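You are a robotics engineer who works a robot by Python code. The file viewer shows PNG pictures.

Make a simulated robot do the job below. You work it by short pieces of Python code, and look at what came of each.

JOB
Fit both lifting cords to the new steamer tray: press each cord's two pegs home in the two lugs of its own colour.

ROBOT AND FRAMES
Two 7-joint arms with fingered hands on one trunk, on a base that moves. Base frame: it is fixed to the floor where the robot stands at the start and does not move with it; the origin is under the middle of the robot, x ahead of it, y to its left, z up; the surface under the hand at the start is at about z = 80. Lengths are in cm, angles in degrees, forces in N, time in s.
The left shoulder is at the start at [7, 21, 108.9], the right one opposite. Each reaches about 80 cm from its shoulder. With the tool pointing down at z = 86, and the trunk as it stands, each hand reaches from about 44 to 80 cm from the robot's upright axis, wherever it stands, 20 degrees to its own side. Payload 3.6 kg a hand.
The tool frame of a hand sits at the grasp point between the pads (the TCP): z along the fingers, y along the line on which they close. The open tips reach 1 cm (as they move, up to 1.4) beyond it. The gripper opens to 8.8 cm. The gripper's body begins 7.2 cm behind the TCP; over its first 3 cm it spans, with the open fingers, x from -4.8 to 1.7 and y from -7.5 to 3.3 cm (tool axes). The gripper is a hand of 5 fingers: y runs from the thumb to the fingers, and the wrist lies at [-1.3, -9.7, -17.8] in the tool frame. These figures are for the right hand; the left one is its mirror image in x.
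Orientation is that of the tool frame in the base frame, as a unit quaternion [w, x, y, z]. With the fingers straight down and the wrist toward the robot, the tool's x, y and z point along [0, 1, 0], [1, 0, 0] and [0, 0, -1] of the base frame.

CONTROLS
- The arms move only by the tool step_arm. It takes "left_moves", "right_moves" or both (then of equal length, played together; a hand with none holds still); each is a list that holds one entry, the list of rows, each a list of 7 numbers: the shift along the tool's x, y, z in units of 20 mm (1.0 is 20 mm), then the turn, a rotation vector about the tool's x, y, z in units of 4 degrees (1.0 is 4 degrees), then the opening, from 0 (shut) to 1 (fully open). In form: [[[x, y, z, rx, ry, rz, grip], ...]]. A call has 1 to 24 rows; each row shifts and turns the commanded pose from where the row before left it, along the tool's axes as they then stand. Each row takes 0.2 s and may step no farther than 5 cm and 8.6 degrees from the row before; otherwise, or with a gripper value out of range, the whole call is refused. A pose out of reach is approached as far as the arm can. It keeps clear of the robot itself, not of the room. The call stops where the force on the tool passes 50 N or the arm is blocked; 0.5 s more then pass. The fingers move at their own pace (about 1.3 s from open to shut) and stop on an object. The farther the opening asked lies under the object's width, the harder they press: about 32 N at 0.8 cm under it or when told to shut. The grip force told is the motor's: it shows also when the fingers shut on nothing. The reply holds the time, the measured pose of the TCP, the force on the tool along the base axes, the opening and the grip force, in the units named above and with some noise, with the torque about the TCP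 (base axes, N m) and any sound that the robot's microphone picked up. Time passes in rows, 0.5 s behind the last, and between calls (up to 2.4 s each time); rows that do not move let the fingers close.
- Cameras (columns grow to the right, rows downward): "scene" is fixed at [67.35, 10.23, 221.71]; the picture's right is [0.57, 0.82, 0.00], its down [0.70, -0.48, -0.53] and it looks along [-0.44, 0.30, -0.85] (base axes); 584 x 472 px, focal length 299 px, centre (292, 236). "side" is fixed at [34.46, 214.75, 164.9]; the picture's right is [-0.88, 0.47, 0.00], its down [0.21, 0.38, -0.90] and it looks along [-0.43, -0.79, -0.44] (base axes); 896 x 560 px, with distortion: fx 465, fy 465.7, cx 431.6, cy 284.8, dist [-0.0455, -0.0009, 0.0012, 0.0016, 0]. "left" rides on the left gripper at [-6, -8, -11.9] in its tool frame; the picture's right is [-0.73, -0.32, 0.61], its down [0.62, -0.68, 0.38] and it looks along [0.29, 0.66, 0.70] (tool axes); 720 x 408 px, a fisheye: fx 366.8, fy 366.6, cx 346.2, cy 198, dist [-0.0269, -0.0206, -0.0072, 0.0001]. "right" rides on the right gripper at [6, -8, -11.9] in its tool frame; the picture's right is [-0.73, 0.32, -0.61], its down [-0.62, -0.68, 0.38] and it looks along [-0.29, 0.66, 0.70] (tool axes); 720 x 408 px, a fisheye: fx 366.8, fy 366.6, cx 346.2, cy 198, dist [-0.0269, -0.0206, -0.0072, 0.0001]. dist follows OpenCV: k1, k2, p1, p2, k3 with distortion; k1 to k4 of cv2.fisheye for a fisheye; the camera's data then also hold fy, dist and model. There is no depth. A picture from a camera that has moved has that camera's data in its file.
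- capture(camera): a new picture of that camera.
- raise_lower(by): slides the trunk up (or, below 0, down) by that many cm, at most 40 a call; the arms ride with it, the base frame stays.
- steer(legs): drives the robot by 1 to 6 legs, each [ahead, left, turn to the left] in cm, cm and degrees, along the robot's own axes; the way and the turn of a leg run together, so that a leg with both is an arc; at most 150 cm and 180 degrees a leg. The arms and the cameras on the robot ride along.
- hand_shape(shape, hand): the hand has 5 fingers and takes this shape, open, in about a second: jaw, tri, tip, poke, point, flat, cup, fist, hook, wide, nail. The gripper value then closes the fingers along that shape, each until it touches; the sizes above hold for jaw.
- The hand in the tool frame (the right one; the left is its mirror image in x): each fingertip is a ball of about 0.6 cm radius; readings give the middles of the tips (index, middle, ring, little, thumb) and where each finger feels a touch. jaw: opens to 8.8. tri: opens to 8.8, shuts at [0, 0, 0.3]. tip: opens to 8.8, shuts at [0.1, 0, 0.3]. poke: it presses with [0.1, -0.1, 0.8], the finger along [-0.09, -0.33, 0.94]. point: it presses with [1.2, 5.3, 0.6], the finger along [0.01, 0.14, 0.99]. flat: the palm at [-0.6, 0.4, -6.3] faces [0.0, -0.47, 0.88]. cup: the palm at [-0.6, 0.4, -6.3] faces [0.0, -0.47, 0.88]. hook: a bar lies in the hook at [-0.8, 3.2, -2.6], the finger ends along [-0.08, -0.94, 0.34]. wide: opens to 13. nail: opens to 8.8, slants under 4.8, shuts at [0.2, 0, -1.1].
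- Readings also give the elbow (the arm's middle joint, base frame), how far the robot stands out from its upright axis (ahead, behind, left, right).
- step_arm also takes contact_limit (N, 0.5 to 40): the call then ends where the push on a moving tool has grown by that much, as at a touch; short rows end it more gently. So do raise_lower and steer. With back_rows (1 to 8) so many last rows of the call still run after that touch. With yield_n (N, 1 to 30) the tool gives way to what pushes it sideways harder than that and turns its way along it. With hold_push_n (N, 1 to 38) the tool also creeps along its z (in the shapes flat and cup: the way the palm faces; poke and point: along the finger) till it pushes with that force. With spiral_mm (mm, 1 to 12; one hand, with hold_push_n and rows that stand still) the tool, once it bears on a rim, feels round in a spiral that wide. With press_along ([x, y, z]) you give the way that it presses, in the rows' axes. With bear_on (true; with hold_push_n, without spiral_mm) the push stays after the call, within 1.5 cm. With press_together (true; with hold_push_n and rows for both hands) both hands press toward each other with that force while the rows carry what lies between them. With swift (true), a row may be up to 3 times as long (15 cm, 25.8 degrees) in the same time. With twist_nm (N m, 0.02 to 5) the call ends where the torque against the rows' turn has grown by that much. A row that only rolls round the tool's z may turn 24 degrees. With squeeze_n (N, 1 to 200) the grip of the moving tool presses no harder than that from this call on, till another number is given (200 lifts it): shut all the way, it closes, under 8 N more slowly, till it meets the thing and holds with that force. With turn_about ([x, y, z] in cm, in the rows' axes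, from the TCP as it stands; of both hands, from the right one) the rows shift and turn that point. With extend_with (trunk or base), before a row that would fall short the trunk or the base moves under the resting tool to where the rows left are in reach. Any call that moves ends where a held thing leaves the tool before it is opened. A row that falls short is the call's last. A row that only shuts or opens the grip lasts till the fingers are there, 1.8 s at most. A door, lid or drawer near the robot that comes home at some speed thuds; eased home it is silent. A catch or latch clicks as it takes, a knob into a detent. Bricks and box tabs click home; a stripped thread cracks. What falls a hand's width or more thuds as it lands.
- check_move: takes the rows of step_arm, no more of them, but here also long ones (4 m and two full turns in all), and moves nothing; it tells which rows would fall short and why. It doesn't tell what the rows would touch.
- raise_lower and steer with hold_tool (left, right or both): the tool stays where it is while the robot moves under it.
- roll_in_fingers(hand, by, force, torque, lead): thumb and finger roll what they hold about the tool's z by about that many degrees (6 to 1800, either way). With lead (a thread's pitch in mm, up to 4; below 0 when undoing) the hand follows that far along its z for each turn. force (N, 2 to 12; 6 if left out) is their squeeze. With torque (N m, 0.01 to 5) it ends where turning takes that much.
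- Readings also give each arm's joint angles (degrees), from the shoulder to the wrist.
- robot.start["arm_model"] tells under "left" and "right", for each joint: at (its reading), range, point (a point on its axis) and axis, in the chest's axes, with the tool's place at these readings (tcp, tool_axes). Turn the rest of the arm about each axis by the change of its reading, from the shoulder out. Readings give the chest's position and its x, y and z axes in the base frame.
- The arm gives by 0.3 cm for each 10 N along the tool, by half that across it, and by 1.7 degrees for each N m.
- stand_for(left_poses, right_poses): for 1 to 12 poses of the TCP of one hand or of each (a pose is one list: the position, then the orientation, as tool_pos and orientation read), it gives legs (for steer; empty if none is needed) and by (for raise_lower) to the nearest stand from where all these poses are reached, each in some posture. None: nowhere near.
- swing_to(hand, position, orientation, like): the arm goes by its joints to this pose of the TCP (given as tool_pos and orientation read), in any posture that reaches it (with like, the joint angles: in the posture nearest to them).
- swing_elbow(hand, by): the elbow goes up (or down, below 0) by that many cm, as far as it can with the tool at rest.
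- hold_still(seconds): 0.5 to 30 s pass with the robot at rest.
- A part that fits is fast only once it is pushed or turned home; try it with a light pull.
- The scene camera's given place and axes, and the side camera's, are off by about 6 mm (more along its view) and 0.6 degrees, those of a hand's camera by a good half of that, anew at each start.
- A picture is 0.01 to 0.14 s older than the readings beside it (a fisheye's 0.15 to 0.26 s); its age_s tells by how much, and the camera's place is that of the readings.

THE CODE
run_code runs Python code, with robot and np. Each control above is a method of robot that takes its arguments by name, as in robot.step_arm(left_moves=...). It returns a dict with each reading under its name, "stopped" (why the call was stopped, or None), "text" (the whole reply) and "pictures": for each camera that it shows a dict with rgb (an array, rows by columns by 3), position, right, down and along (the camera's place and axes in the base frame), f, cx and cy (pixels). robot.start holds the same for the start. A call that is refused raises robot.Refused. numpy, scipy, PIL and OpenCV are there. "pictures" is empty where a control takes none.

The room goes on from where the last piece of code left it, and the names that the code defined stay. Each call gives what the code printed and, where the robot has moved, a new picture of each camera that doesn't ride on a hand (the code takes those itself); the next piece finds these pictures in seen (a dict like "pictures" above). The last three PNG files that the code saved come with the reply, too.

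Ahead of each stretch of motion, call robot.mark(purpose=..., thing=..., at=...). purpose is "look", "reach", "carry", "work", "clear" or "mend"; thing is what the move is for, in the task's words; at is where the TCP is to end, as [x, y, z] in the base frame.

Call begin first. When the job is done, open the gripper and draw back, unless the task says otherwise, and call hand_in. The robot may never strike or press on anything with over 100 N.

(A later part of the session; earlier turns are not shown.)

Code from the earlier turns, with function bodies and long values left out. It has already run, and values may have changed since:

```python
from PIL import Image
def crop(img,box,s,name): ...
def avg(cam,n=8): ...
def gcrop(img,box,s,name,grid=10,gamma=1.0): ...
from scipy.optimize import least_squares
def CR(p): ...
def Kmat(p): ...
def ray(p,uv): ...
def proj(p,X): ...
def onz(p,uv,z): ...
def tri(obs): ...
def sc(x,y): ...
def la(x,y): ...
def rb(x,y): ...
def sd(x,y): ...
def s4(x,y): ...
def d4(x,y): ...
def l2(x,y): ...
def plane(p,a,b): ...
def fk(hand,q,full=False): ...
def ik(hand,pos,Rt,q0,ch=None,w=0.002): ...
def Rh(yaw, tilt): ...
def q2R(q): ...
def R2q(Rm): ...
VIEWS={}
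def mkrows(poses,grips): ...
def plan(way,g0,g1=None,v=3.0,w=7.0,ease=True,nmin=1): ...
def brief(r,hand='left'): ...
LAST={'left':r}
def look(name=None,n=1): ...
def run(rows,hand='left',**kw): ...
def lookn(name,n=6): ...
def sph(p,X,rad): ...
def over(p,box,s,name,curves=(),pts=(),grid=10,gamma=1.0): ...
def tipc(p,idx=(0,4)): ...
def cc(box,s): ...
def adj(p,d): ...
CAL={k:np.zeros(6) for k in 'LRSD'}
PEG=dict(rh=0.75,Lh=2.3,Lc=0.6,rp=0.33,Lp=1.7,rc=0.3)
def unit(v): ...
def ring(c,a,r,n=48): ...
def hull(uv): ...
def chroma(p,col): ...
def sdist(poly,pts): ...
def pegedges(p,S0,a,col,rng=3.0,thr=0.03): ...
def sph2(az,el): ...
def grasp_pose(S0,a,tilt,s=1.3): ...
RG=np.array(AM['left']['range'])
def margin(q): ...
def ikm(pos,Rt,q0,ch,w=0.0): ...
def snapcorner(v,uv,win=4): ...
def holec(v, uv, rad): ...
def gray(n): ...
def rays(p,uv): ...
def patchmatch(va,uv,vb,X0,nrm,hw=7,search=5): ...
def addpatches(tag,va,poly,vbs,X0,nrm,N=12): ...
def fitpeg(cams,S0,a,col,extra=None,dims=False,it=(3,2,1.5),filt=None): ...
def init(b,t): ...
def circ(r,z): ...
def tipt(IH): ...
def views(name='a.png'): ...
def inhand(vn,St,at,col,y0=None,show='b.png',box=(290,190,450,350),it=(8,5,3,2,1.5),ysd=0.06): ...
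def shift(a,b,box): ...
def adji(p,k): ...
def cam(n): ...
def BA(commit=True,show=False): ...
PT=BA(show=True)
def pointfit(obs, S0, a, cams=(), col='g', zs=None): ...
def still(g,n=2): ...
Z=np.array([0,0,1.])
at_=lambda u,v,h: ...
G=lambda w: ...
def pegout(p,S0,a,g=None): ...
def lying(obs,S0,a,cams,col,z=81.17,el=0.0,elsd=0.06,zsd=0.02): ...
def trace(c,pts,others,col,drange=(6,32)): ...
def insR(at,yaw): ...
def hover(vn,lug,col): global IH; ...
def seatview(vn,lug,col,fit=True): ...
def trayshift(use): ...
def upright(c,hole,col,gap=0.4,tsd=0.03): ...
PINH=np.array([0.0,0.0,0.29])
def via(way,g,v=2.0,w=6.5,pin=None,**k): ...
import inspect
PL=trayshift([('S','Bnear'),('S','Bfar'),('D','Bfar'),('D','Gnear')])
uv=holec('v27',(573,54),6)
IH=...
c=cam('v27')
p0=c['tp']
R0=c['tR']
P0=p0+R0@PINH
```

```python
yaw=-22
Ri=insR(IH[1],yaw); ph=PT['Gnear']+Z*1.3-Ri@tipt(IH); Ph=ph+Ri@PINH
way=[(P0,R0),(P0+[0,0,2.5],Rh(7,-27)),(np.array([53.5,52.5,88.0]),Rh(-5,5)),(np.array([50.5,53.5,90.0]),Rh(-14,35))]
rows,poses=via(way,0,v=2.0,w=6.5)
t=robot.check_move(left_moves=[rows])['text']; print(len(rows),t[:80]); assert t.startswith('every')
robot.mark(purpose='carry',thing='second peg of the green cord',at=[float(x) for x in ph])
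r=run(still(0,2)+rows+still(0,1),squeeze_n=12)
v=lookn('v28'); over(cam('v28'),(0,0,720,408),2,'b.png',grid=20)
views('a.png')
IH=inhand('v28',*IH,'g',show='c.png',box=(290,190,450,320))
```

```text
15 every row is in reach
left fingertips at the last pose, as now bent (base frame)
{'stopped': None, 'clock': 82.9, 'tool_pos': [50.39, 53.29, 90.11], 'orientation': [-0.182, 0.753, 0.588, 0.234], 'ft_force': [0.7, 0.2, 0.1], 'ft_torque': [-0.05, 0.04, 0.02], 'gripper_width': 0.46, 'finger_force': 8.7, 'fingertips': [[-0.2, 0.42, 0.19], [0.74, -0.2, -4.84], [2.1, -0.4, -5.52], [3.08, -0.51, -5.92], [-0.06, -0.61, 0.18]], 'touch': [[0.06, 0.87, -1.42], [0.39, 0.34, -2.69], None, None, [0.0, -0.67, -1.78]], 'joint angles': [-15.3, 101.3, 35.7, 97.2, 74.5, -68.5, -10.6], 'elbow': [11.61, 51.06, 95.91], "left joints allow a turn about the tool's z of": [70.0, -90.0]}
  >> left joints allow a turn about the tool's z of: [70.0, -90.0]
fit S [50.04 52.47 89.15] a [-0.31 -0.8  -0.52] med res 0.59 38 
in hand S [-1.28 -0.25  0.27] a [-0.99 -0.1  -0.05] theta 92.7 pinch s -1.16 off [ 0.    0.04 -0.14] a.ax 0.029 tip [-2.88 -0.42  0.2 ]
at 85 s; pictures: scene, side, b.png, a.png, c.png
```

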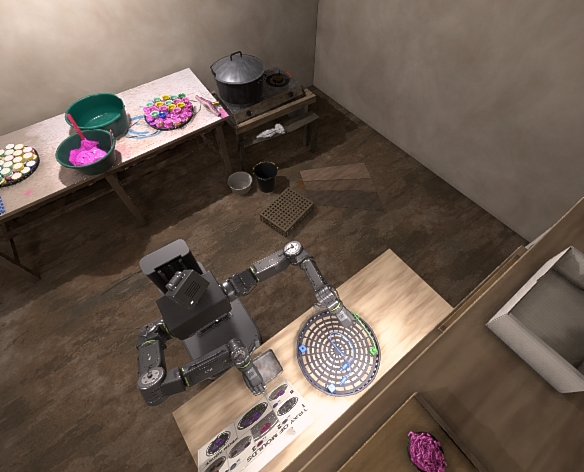

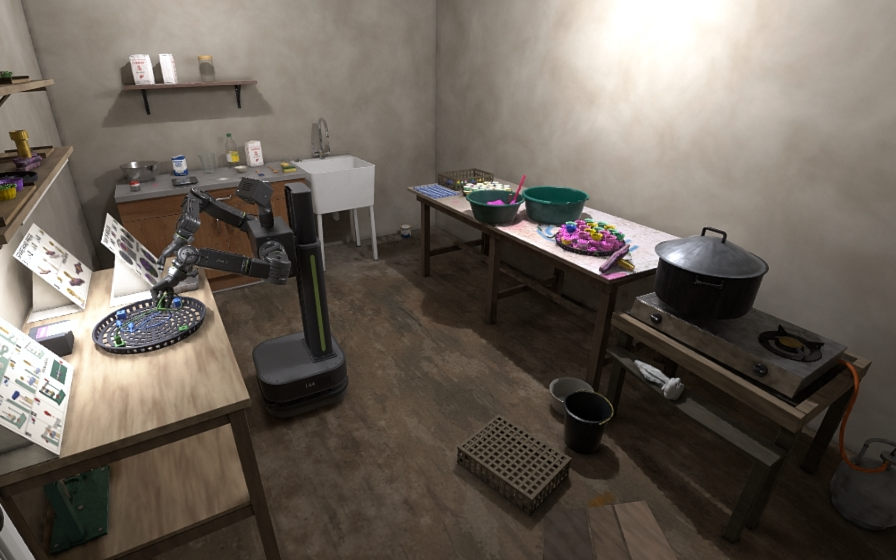

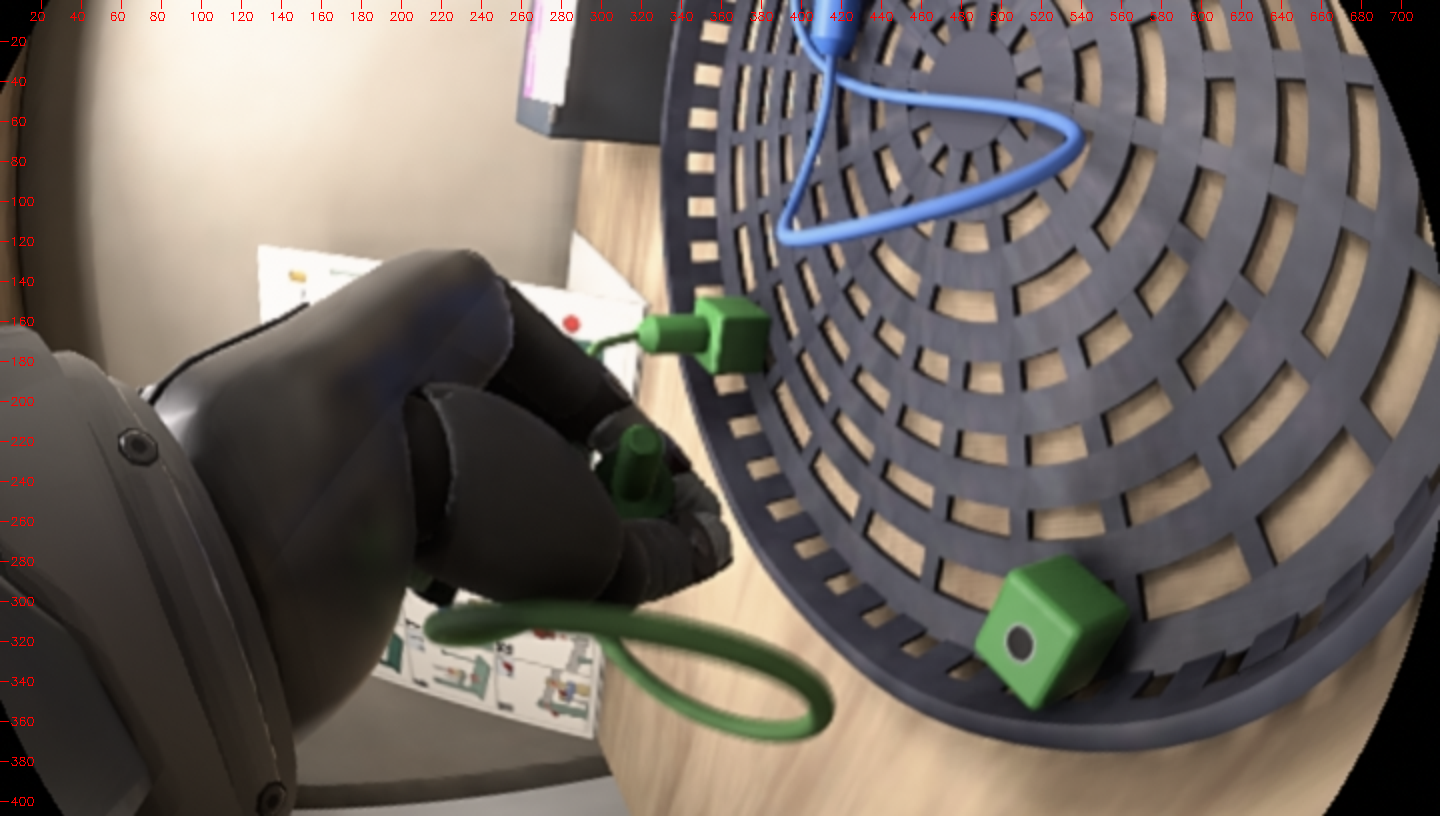

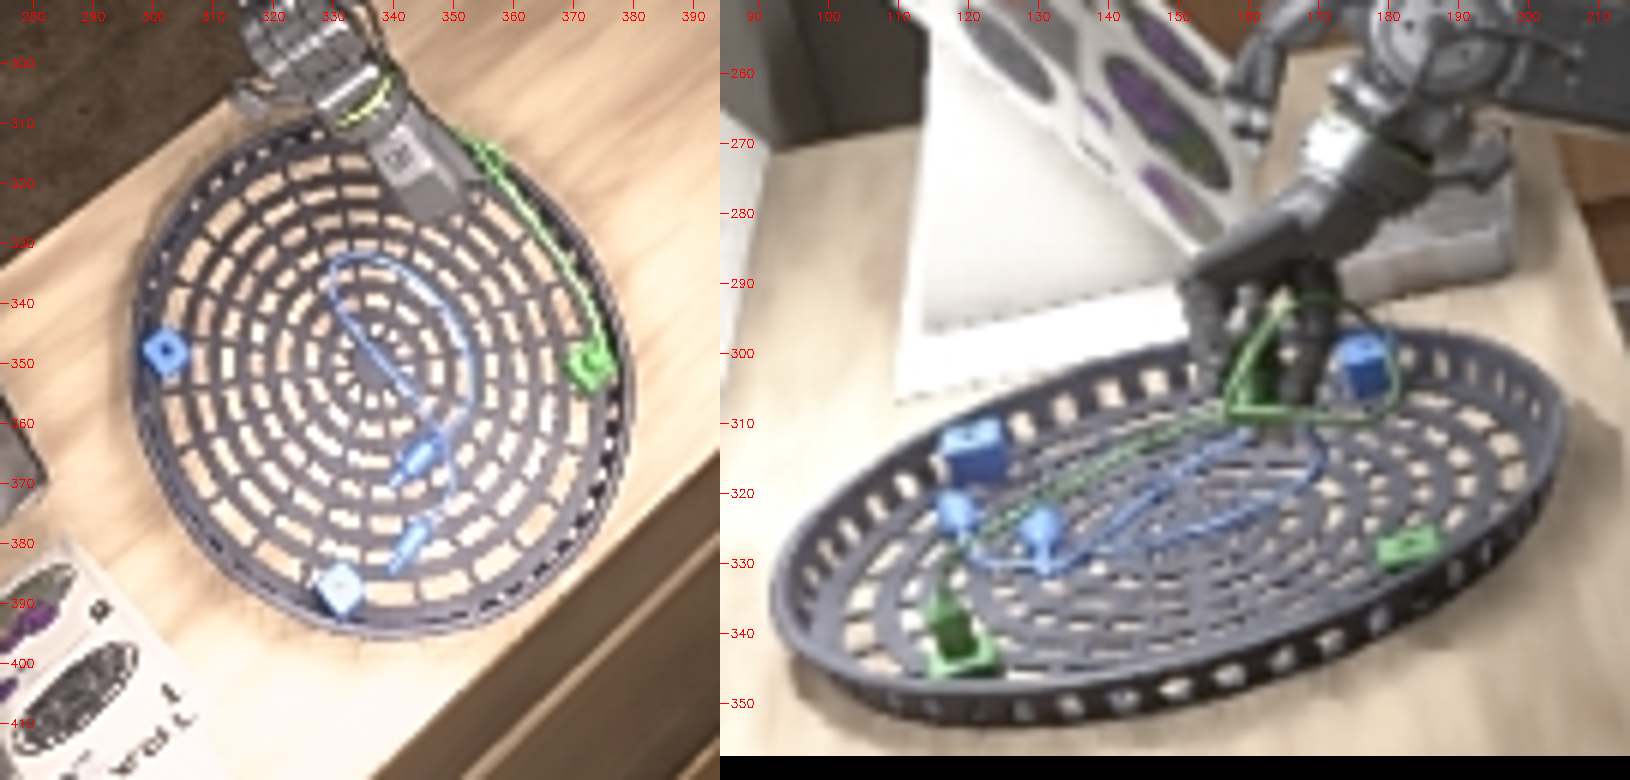

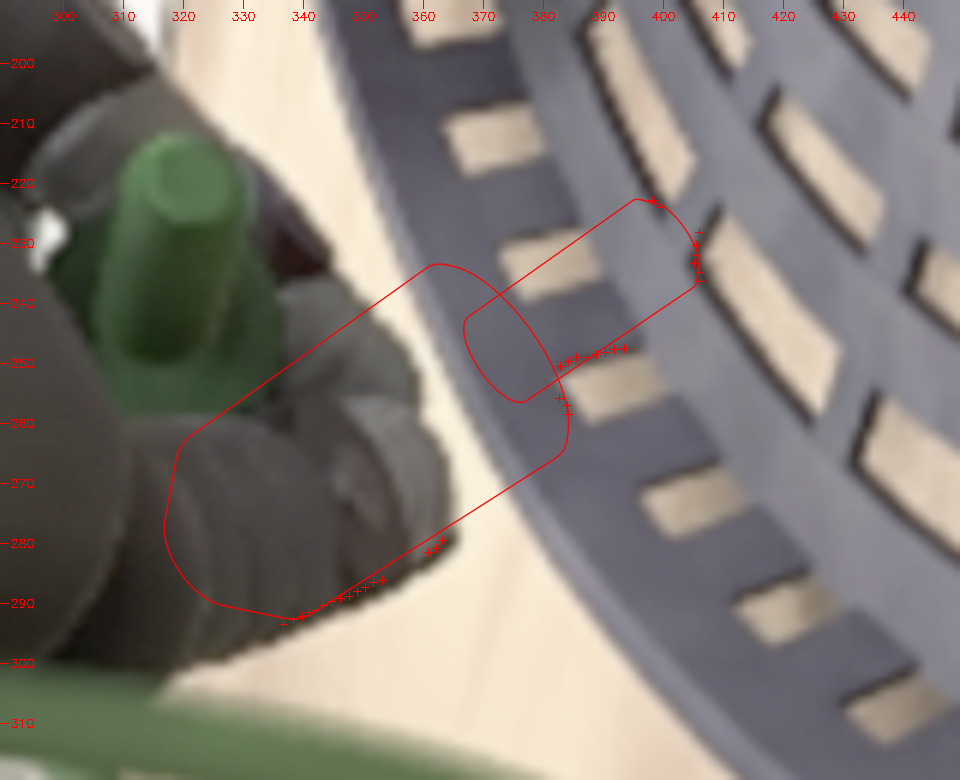

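```python
for k,v in VIEWS.items():
    if 'tips' in v and v['tips'] is not None:
        t=np.array(v['tips']); tl=np.degrees(np.arcsin((v['tR']@[1,0,0])[2]))
        print(k,'tp',np.round(v['tp'],2),'tilt',tl.round(0),'idx',t[0],'th',t[4],'d',np.linalg.norm(t[0]-t[4]).round(2))
c=cam('v28'); th=np.radians(135); at=np.array([-np.sin(th),-0.1,np.cos(th)]); St=np.array([0,0.1,-1.6])+at*1.2
Dn=adj(avg('side',10),CAL['D']); Sn=adj(avg('scene',10),CAL['S'])
obs=[(c,PEG['Lp'],np.array([319.5,219.5]),1.0),(c,0,np.array([315,243.]),2.0)]
def f(x):
    S_=c['tp']+c['tR']@x[:3]; b=c['tR']@unit(x[3:]); d=np.array([0.03,0.1,-1.6])-x[:3]; bt=unit(x[3:])
    return np.r_[np.concatenate([(proj(p,S_+b*s)-uv)/sg for p,s,uv,sg in obs]),(d-bt*(d@bt))/0.15,(d@bt+1.2)/0.6,np.linalg.norm(x[3:])-1]
s=least_squares(f,np.r_[St,at]); St=s.x[:3]; at=unit(s.x[3:]); print(St,at,np.degrees(np.arctan2(-at[0],at[2])),s.fun)
Sw=c['tp']+c['tR']@St; aw=c['tR']@at; print(Sw,aw)
over(c,(270,190,400,300),7,'b.png',pegout(c,Sw,aw),gamma=0.55)
over(Dn,(110,280,190,345),14,'a.png',pegout(Dn,Sw,aw),gamma=0.6)
over(Sn,(330,300,385,360),14,'c.png',pegout(Sn,Sw,aw))
```

```text
v0 tp [ 35.18  44.68 103.39] tilt -0.0 idx [-0.05  4.96  0.17] th [ 0.02 -4.98  0.08] d 9.94
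v1 tp [56.99 32.86 95.15] tilt -16.0 idx [0.06 2.58 0.32] th [ 0.04 -2.66  0.4 ] d 5.24
v2 tp [66.41 24.82 87.94] tilt -25.0 idx [-0.01  2.27  0.29] th [-0.02 -2.47  0.4 ] d 4.74
v3 tp [66.39 24.91 88.18] tilt -25.0 idx [-0.01  2.27  0.29] th [-0.02 -2.47  0.4 ] d 4.74
v4 tp [68.   21.93 81.74] tilt -27.0 idx [-0.01  2.27  0.29] th [-0.02 -2.47  0.4 ] d 4.74
v5 tp [68.17 21.96 81.2 ] tilt -27.0 idx [-0.15  1.19  0.16] th [-0.01 -1.01  0.12] d 2.2
v6 tp [61.91 43.89 95.12] tilt 22.0 idx [-0.15  1.19  0.16] th [-0.05 -1.06  0.06] d 2.25
v7 tp [41.66 57.97 98.91] tilt 43.0 idx [-0.15  1.19  0.16] th [-0.28 -1.02  0.13] d 2.21
v8 tp [44.89 54.66 90.84] tilt 44.0 idx [-0.35 -0.73 -0.09] th [ 0.55  0.38 -0.07] d 1.43
v9 tp [58.39 38.28 88.88] tilt -27.0 idx [-0.04  2.15  0.33] th [-0.03 -2.22  0.25] d 4.37
v10 tp [58.39 38.19 88.84] tilt -27.0 idx [-0.04  2.15  0.33] th [-0.03 -2.22  0.25] d 4.37
v11 tp [61.06 38.78 81.51] tilt -34.0 idx [0.   2.61 0.33] th [ 0.01 -2.75  0.23] d 5.36
v12 tp [61.42 40.66 81.67] tilt -31.0 idx [0.   1.69 0.28] th [-0.1  -1.64  0.21] d 3.33
v13 tp [61.6  41.03 81.47] tilt -31.0 idx [-0.07  1.17  0.44] th [ 0.03 -1.27  0.31] d 2.45
v14 tp [49.04 52.23 94.08] tilt 38.0 idx [-0.16  1.08  0.42] th [-0.02 -1.18  0.29] d 2.27
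v15 tp [65.19 55.02 86.46] tilt 61.0 idx [-0.16  1.08  0.42] th [-0.02 -1.18  0.29] d 2.27
v16 tp [65.19 55.   84.89] tilt 61.0 idx [-0.16  1.08  0.42] th [-0.03 -1.17  0.28] d 2.26
v17 tp [65.13 54.85 84.04] tilt 61.0 idx [0.04 1.11 0.34] th [ 0.24 -1.15  0.2 ] d 2.27
v18 tp [64.92 54.97 83.38] tilt 62.0 idx [-0.02  1.34  0.44] th [ 0.67 -0.91  0.07] d 2.38
v19 tp [65.21 55.3  86.03] tilt 27.0 idx [-0.03  1.95  0.32] th [-0.01 -2.04  0.28] d 3.99
v20 tp [65.37 55.38 86.54] tilt 27.0 idx [-0.08  0.92  0.23] th [ 0.01 -0.99  0.02] d 1.92
v21 tp [65.31 55.13 85.78] tilt 27.0 idx [-0.11  1.01  0.21] th [ 0.39 -0.93  0.11] d 2.01
v22 tp [60.04 53.5  84.94] tilt 28.0 idx [0.04 2.2  0.29] th [ 0.09 -2.11  0.25] d 4.31
v23 tp [60.6  54.07 81.91] tilt 28.0 idx [0.01 1.22 0.35] th [ 0.02 -1.23  0.19] d 2.46
v24 tp [55.59 53.23 81.76] tilt -31.0 idx [0.   1.09 0.3 ] th [ 0.04 -1.08  0.22] d 2.17
v25 tp [55.67 52.68 81.39] tilt -31.0 idx [0.   1.09 0.3 ] th [ 0.01 -0.98  0.22] d 2.07
v26 tp [55.83 51.58 81.46] tilt -31.0 idx [0.   1.09 0.3 ] th [ 0.01 -0.98  0.22] d 2.07
v27 tp [55.83 51.58 81.46] tilt -31.0 idx [0.   1.09 0.3 ] th [ 0.01 -0.98  0.22] d 2.07
v28 tp [50.5  53.29 90.1 ] tilt 34.0 idx [-0.2   0.42  0.19] th [-0.06 -0.61  0.18] d 1.04
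[-0.26  0.   -2.12] [-0.7  -0.15 -0.7 ] 134.81789076723626 [-0.1   0.04  0.75 -0.3  -0.77  0.06  0.76  1.03  0.  ]
[50.17 51.91 91.69] [-0.38 -0.91  0.18]
at 89 s; pictures: b.png, a.png, c.png
```

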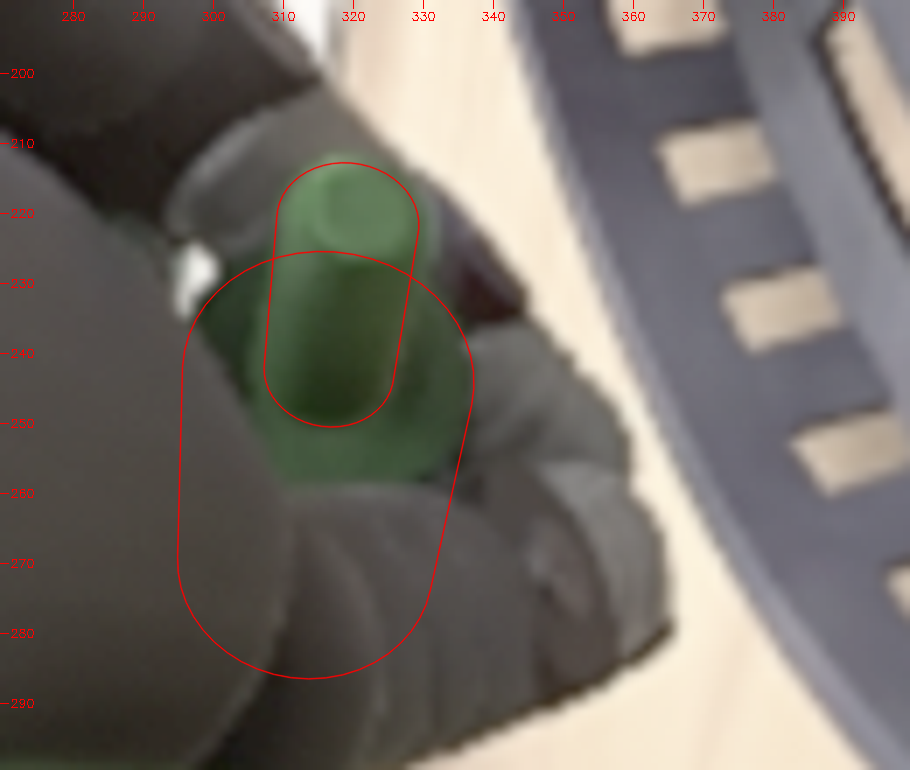

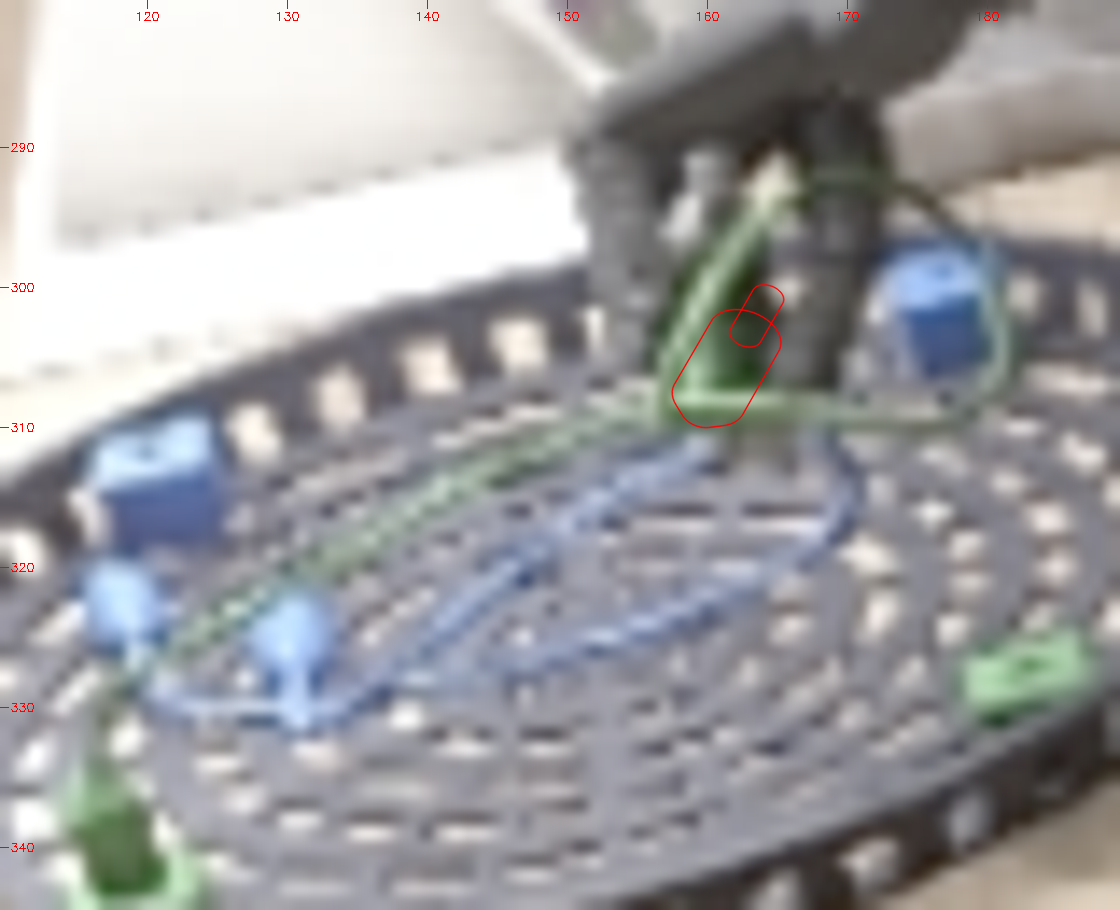

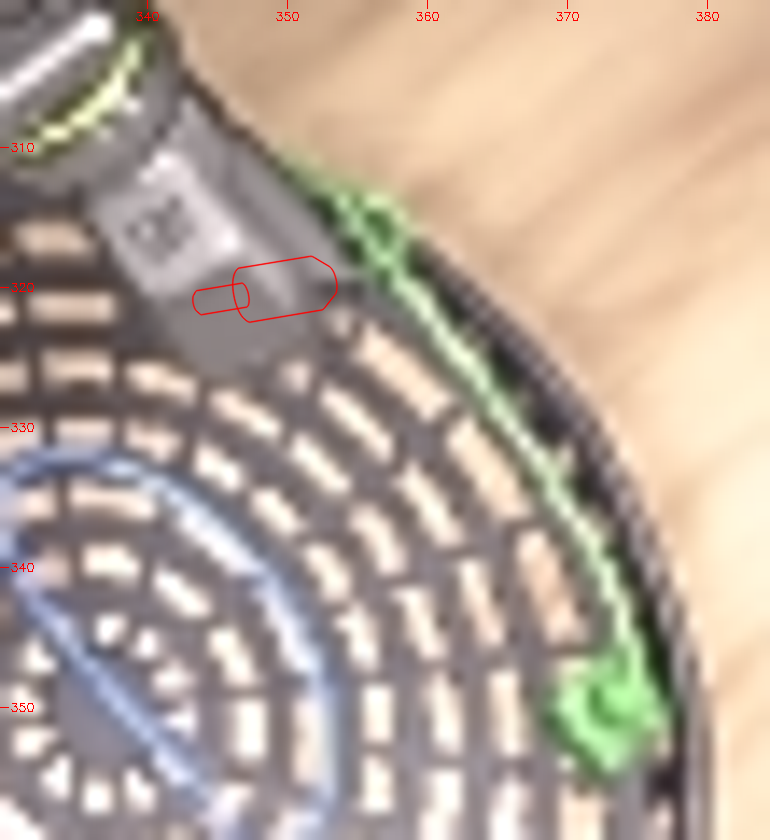

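```python
for k in ['v21','v22','v23','v24','v25','v26','v28']:
    R_=VIEWS[k]['tR']; print(k,np.degrees(np.arctan2(R_[1,1],R_[0,1])).round(0))
ims=[VIEWS[k]['rgb'] for k in ['v19','v22','v23','v24']]
Image.fromarray(np.vstack([np.hstack(ims[:2]),np.hstack(ims[2:])])).save('a.png')
```

```text
v21 -12.0
v22 -58.0
v23 -62.0
v24 8.0
v25 8.0
v26 8.0
v28 -14.0
at 89 s; pictures: a.png
```

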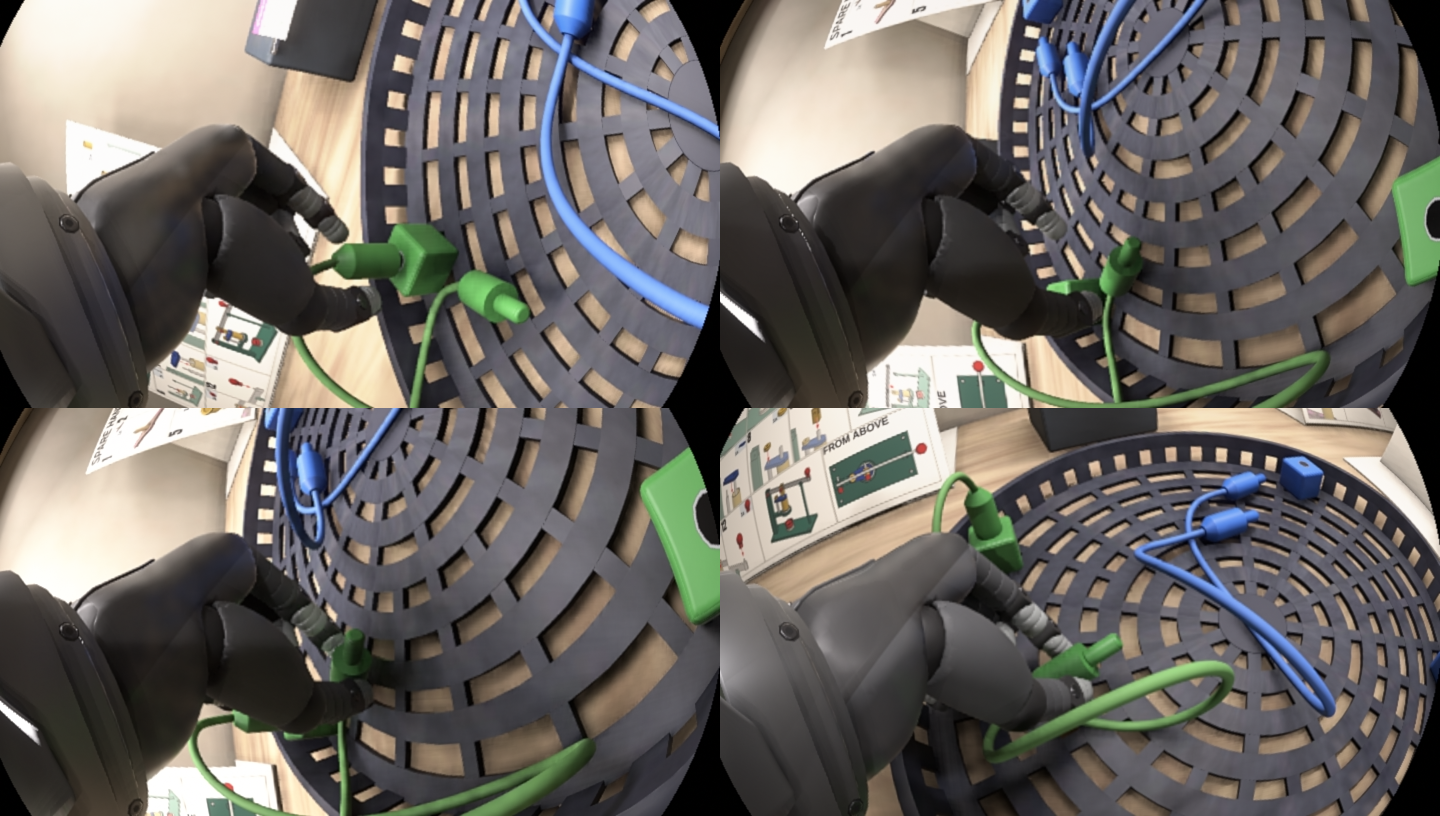

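```python
c=cam('v28'); P0=c['tp']+c['tR']@PINH; R0=c['tR']
for loc in([52.5,51.5],[45,46]):
  for yaw in(10,-5,-20,-35,-50):
    Pd=np.array([*loc,81.1])
    way=[(P0,R0),(Pd+Z*3,Rh(-5,15)),(Pd,Rh(-5,10)),(Pd+Z*.2,Rh(yaw,-27))]
    ps=[(p-R_@PINH,R_) for p,R_ in way]; t=robot.check_move(left_moves=[mkrows(ps,[0]*3)])['text']
    print(loc,yaw,t[:200].split('\n')[0])
pts=[(215,313),(260,308),(310,312),(360,326),(400,342),(410,356),(392,366),(360,360),(330,343),(308,322)]
X=trace(c,pts,[Sn,Dn],'g',(5,25)); print(X[::2].round(1))
```

```text
[52.5, 51.5] 10 every row is in reach
[52.5, 51.5] -5 every row is in reach
[52.5, 51.5] -20 every row is in reach
[52.5, 51.5] -35 left hand would fall short: row 3 (row 3: joint 5, 6 at its end (1 is at the shoulder); short by 0.1 cm and 12.0 degrees; no clear posture reaches the last pose from here; it does with the base 7.1 cm
[52.5, 51.5] -50 left hand would fall short: row 3 (row 3: joint 5, 6 at its end (1 is at the shoulder); short by 0.2 cm and 21.0 degrees; no clear posture reaches the last pose from here; it does with the base 7.1 cm
[45, 46] 10 every row is in reach
[45, 46] -5 every row is in reach
[45, 46] -20 every row is in reach
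[45, 46] -35 every row is in reach
[45, 46] -50 left hand would fall short: row 3 (row 3: joint 5, 6 at its end (1 is at the shoulder); short by 0.1 cm and 8.0 degrees; the last pose is in reach with the trunk moved by 10.0 cm; with extend_with the
[[49.8 54.8 95.9]
 [49.9 54.8 95.3]
 [50.  55.  94.7]
 [50.2 55.2 94. ]
 [50.3 55.4 93.4]
 [50.3 55.5 92.7]
 [50.3 55.8 92. ]
 [50.1 55.9 91.4]
 [49.8 55.9 90.9]
 [49.6 56.2 90.2]
 [49.4 56.4 89.6]
 [49.2 56.6 88.9]
 [49.  56.9 88.2]
 [48.7 57.2 87.6]
 [48.1 57.5 87.1]
 [47.4 57.6 87.2]
 [47.1 57.5 88. ]
 [47.2 57.2 89. ]
 [47.3 56.8 89.7]
 [47.4 56.3 90.4]
 [47.9 56.3 90.7]
 [48.4 56.3 91.1]
 [49.  56.2 91.4]
 [49.4 56.  91.7]]
at 89 s; pictures: scene, side
```

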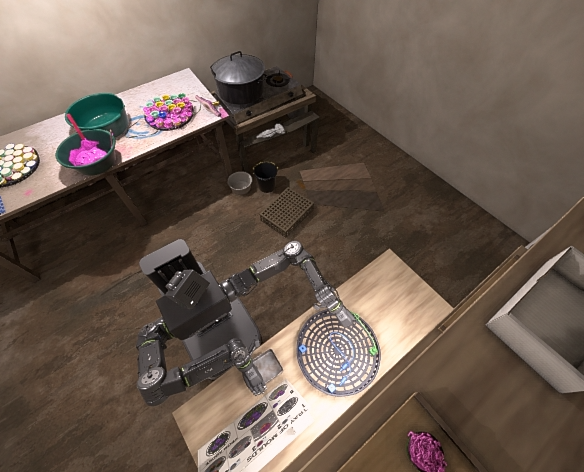

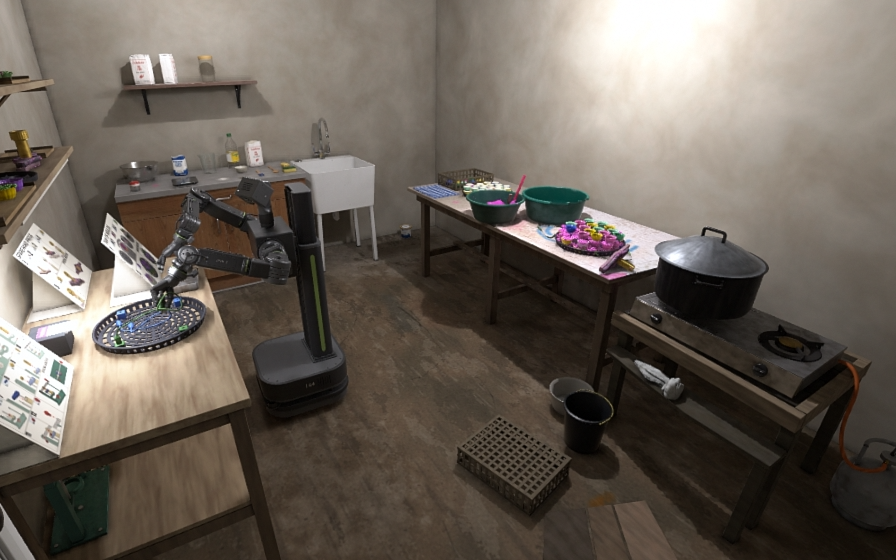

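```python
Pd=np.array([52.2,51.3,81.1]); Rd=Rh(-3,10)
rows,poses=via([(P0,R0),(Pd+[-0.3,0.7,3.5],Rh(-7,17)),(Pd+Z*0.7,Rd)],0,v=2.0,w=6.5)
t=robot.check_move(left_moves=[rows])['text']; assert t.startswith('every')
robot.mark(purpose='mend',thing='second peg of the green cord',at=[52.2,51.3,81.4])
r=run(rows+still(0,1))
v=lookn('v29'); over(cam('v29'),(0,0,720,408),2,'b.png',grid=20)
views('a.png')
```

```text
{'stopped': None, 'clock': 90.2, 'tool_pos': [52.08, 51.43, 81.9], 'orientation': [-0.063, 0.721, 0.686, 0.066], 'ft_force': [-0.2, 0.8, -0.1], 'ft_torque': [0.02, 0.0, -0.01], 'gripper_width': 0.45, 'finger_force': 8.7, 'fingertips': [[-0.2, 0.42, 0.19], [0.74, -0.2, -4.84], [2.1, -0.4, -5.52], [3.08, -0.51, -5.92], [-0.06, -0.61, 0.18]], 'touch': [[-0.02, 1.04, -1.5], [0.42, 0.29, -2.71], None, None, [0.0, -0.7, -1.81]], 'joint angles': [-26.4, 103.8, 33.5, 89.4, 89.8, -60.0, 3.3], 'elbow': [13.03, 50.34, 95.81], "left joints allow a turn about the tool's z of": [60.0, -100.0]}
  >> left joints allow a turn about the tool's z of: [60.0, -100.0]
at 93 s; pictures: scene, side, b.png, a.png
```

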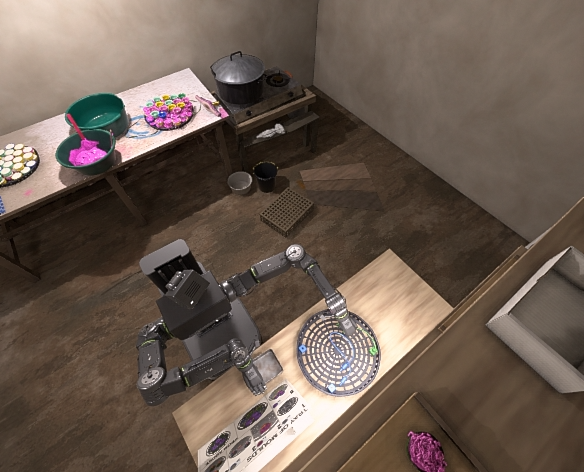

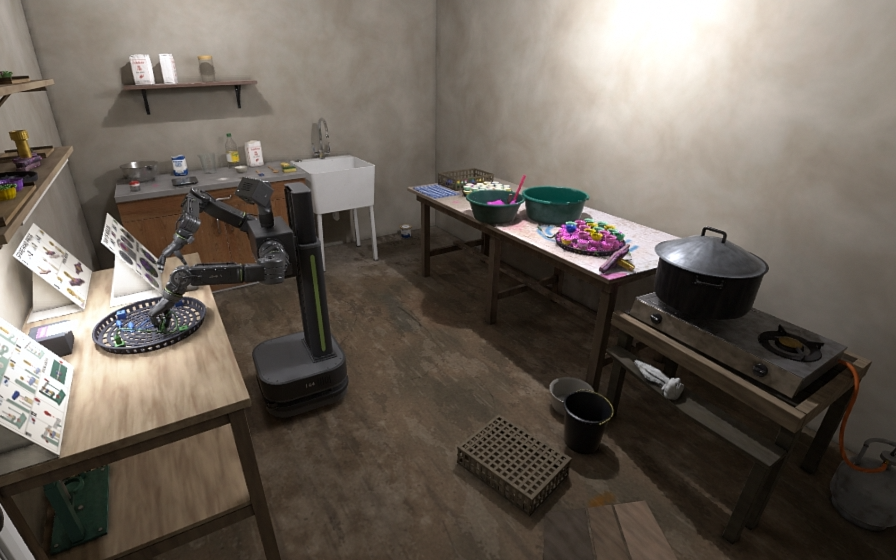

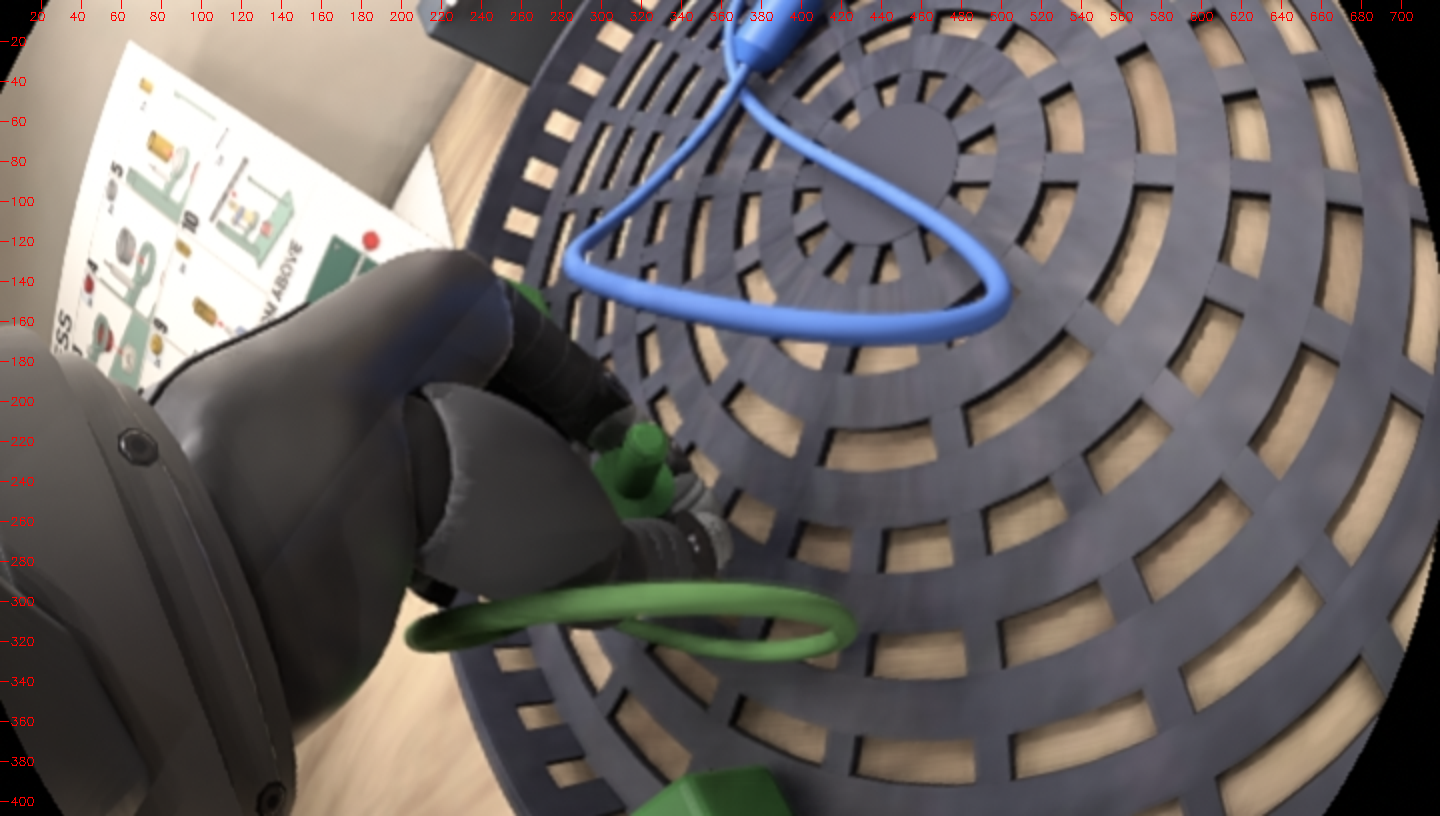

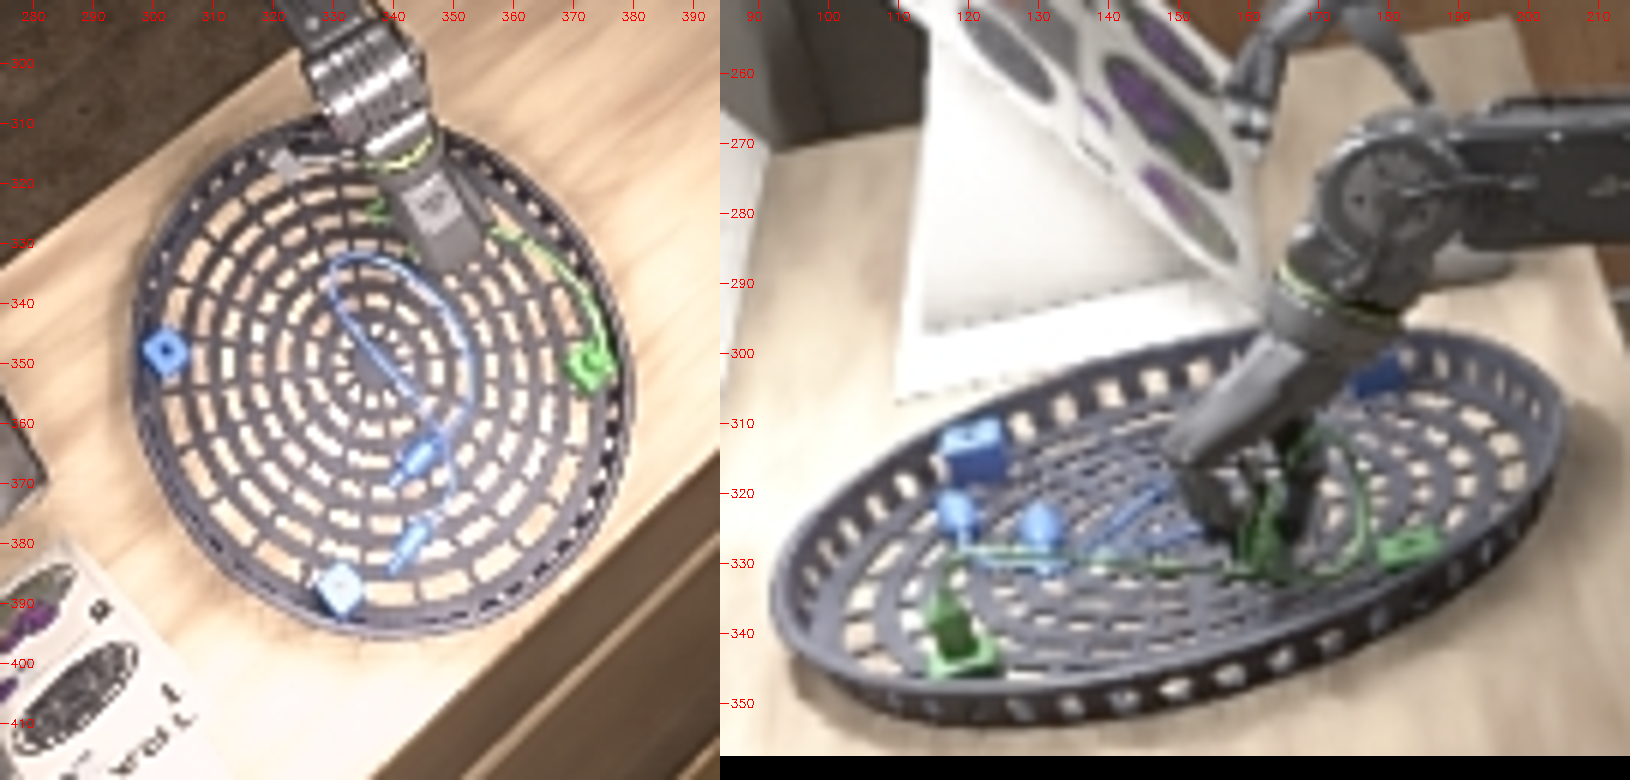

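```python
Dn=adj(avg('side',30),CAL['D']); Sn=adj(avg('scene',20),CAL['S']); c=cam('v29')
Sw=c['tp']+c['tR']@St; aw=c['tR']@at; print(Sw,aw)
i1=over(Dn,(140,300,190,342),16,'a.png',gamma=0.55)
i2=over(Dn,(140,300,190,342),16,'a.png',pegout(Dn,Sw,aw),[proj(Dn,c['tp']+c['tR']@c['tips'][i]) for i in range(5)],gamma=0.55)
Image.fromarray(np.hstack([i1,i2])).save('a.png')
over(Sn,(325,305,385,360),14,'c.png',pegout(Sn,Sw,aw),gamma=0.7)
over(c,(180,230,440,350),5,'b.png',pegout(c,Sw,aw),gamma=0.5)
```

```text
[52.2  50.66 84.02] [-0.19 -0.81  0.56]
at 94 s; pictures: a.png, c.png, b.png
```

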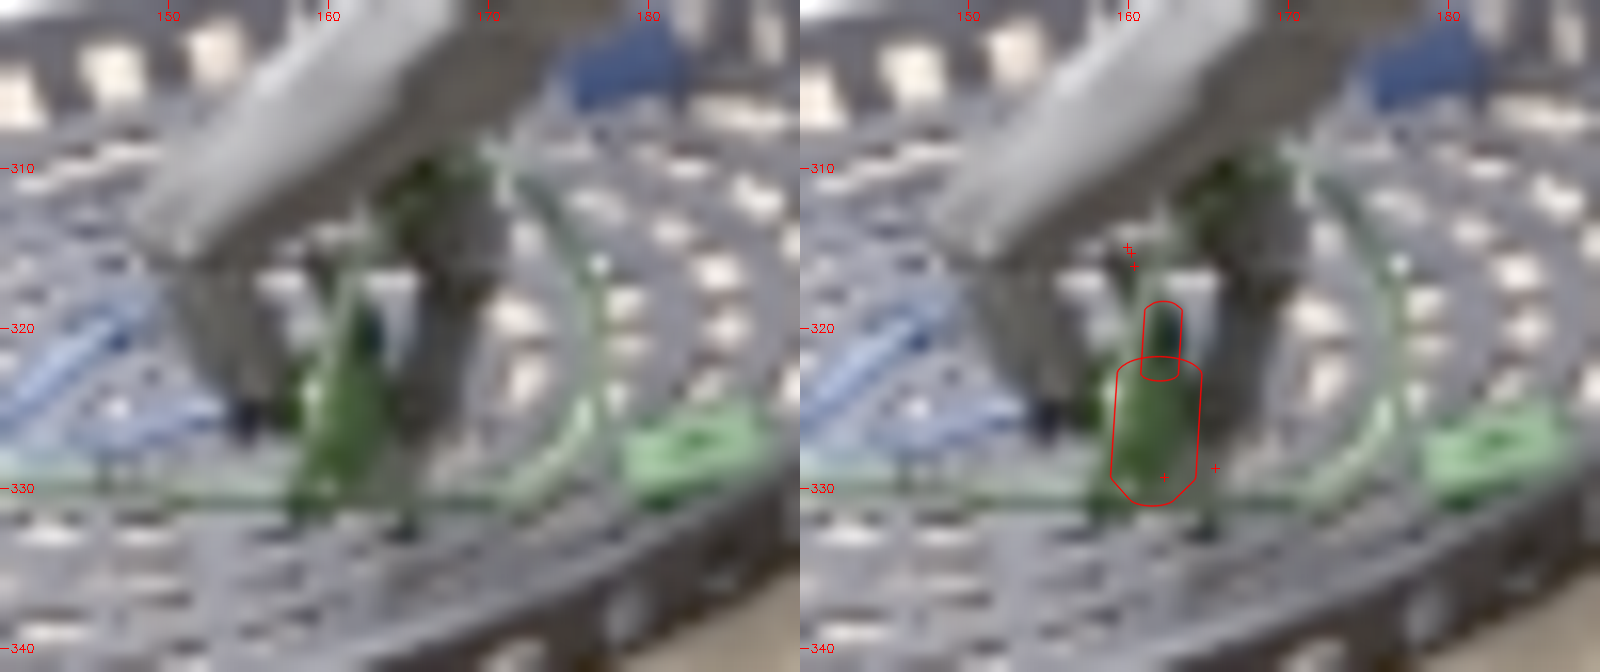

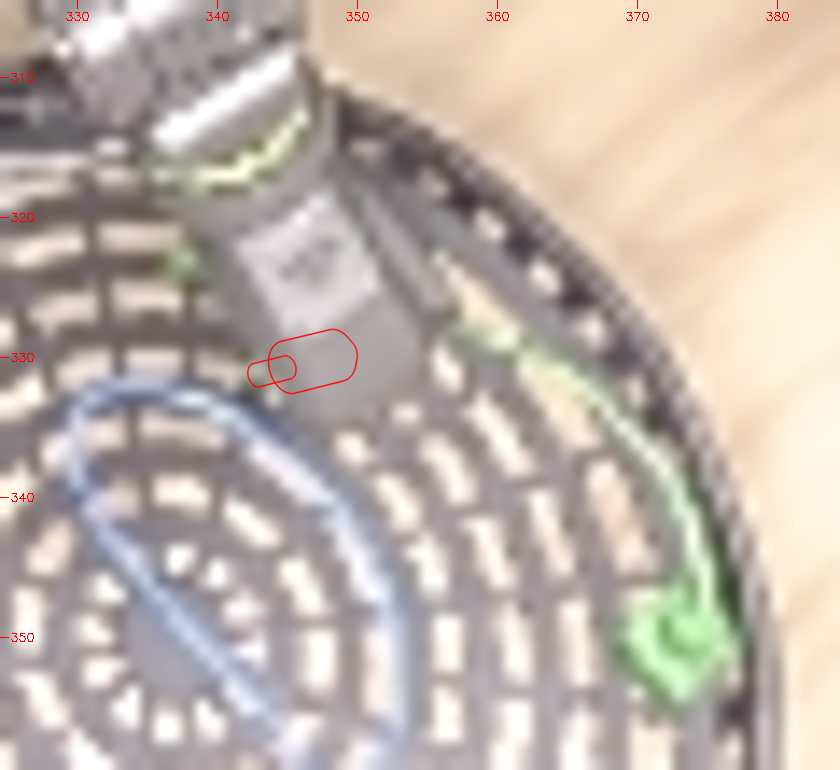

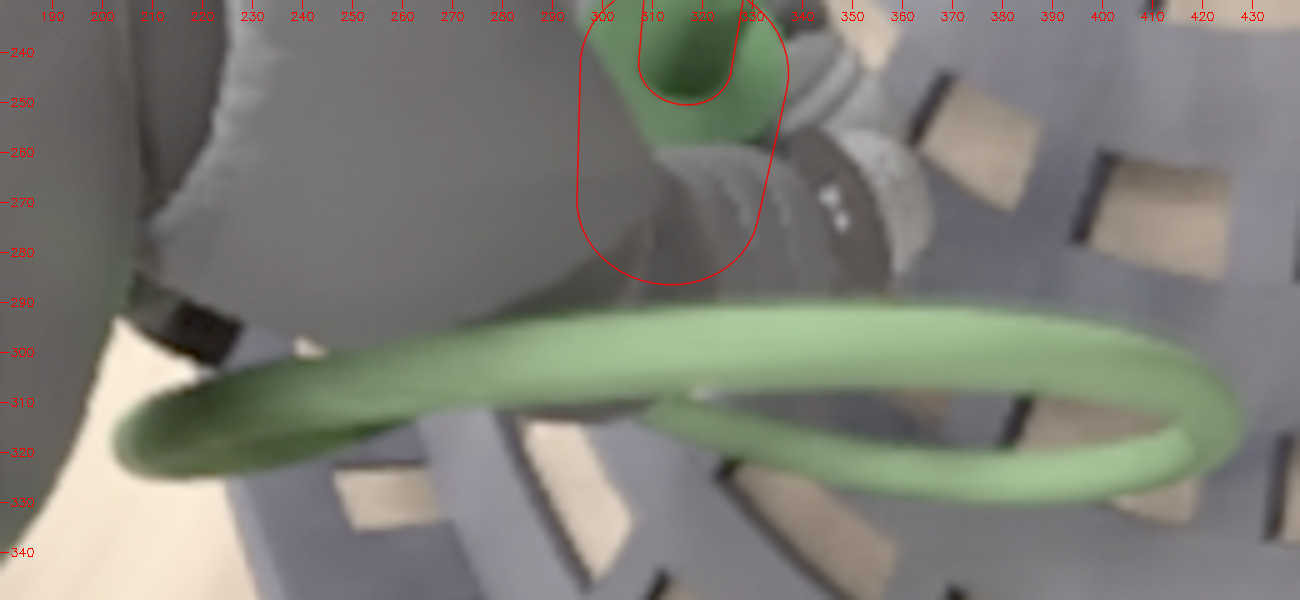

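```python
p0=c['tp']; R0=c['tR']
rows=mkrows([(p0,R0),(p0-Z*0.3,R0),(p0-Z*0.55,R0)],[0,0])
robot.mark(purpose='mend',thing='second peg of the green cord',at=[52.1,51.4,81.35])
r=run(rows+[[0,0,0,0,0,0,G(1.2)],[0,0,0,0,0,0,G(2.0)]]+still(G(2.0),1),contact_limit=4)
v=lookn('v30'); over(cam('v30'),(0,0,720,408),2,'b.png',grid=20)
views('a.png')
```

```text
{'stopped': None, 'clock': 96.0, 'tool_pos': [52.15, 51.34, 81.39], 'orientation': [-0.063, 0.721, 0.686, 0.066], 'ft_force': [-0.1, -0.4, -0.1], 'mean force': [0.14, -0.08, 1.04], 'ft_torque': [0.0, 0.01, -0.01], 'gripper_width': 1.95, 'finger_force': 0.1, 'fingertips': [[-0.09, 1.02, 0.23], [0.71, -0.31, -4.18], [2.15, -0.58, -4.79], [3.05, -0.66, -5.42], [-0.06, -0.97, 0.12]], 'joint angles': [-28.5, 102.8, 35.9, 89.8, 88.6, -60.3, 3.6], 'elbow': [13.17, 50.55, 95.09], "left joints allow a turn about the tool's z of": [60.0, -100.0]}
  >> left joints allow a turn about the tool's z of: [60.0, -100.0]
at 97 s; pictures: scene, side, b.png, a.png
```

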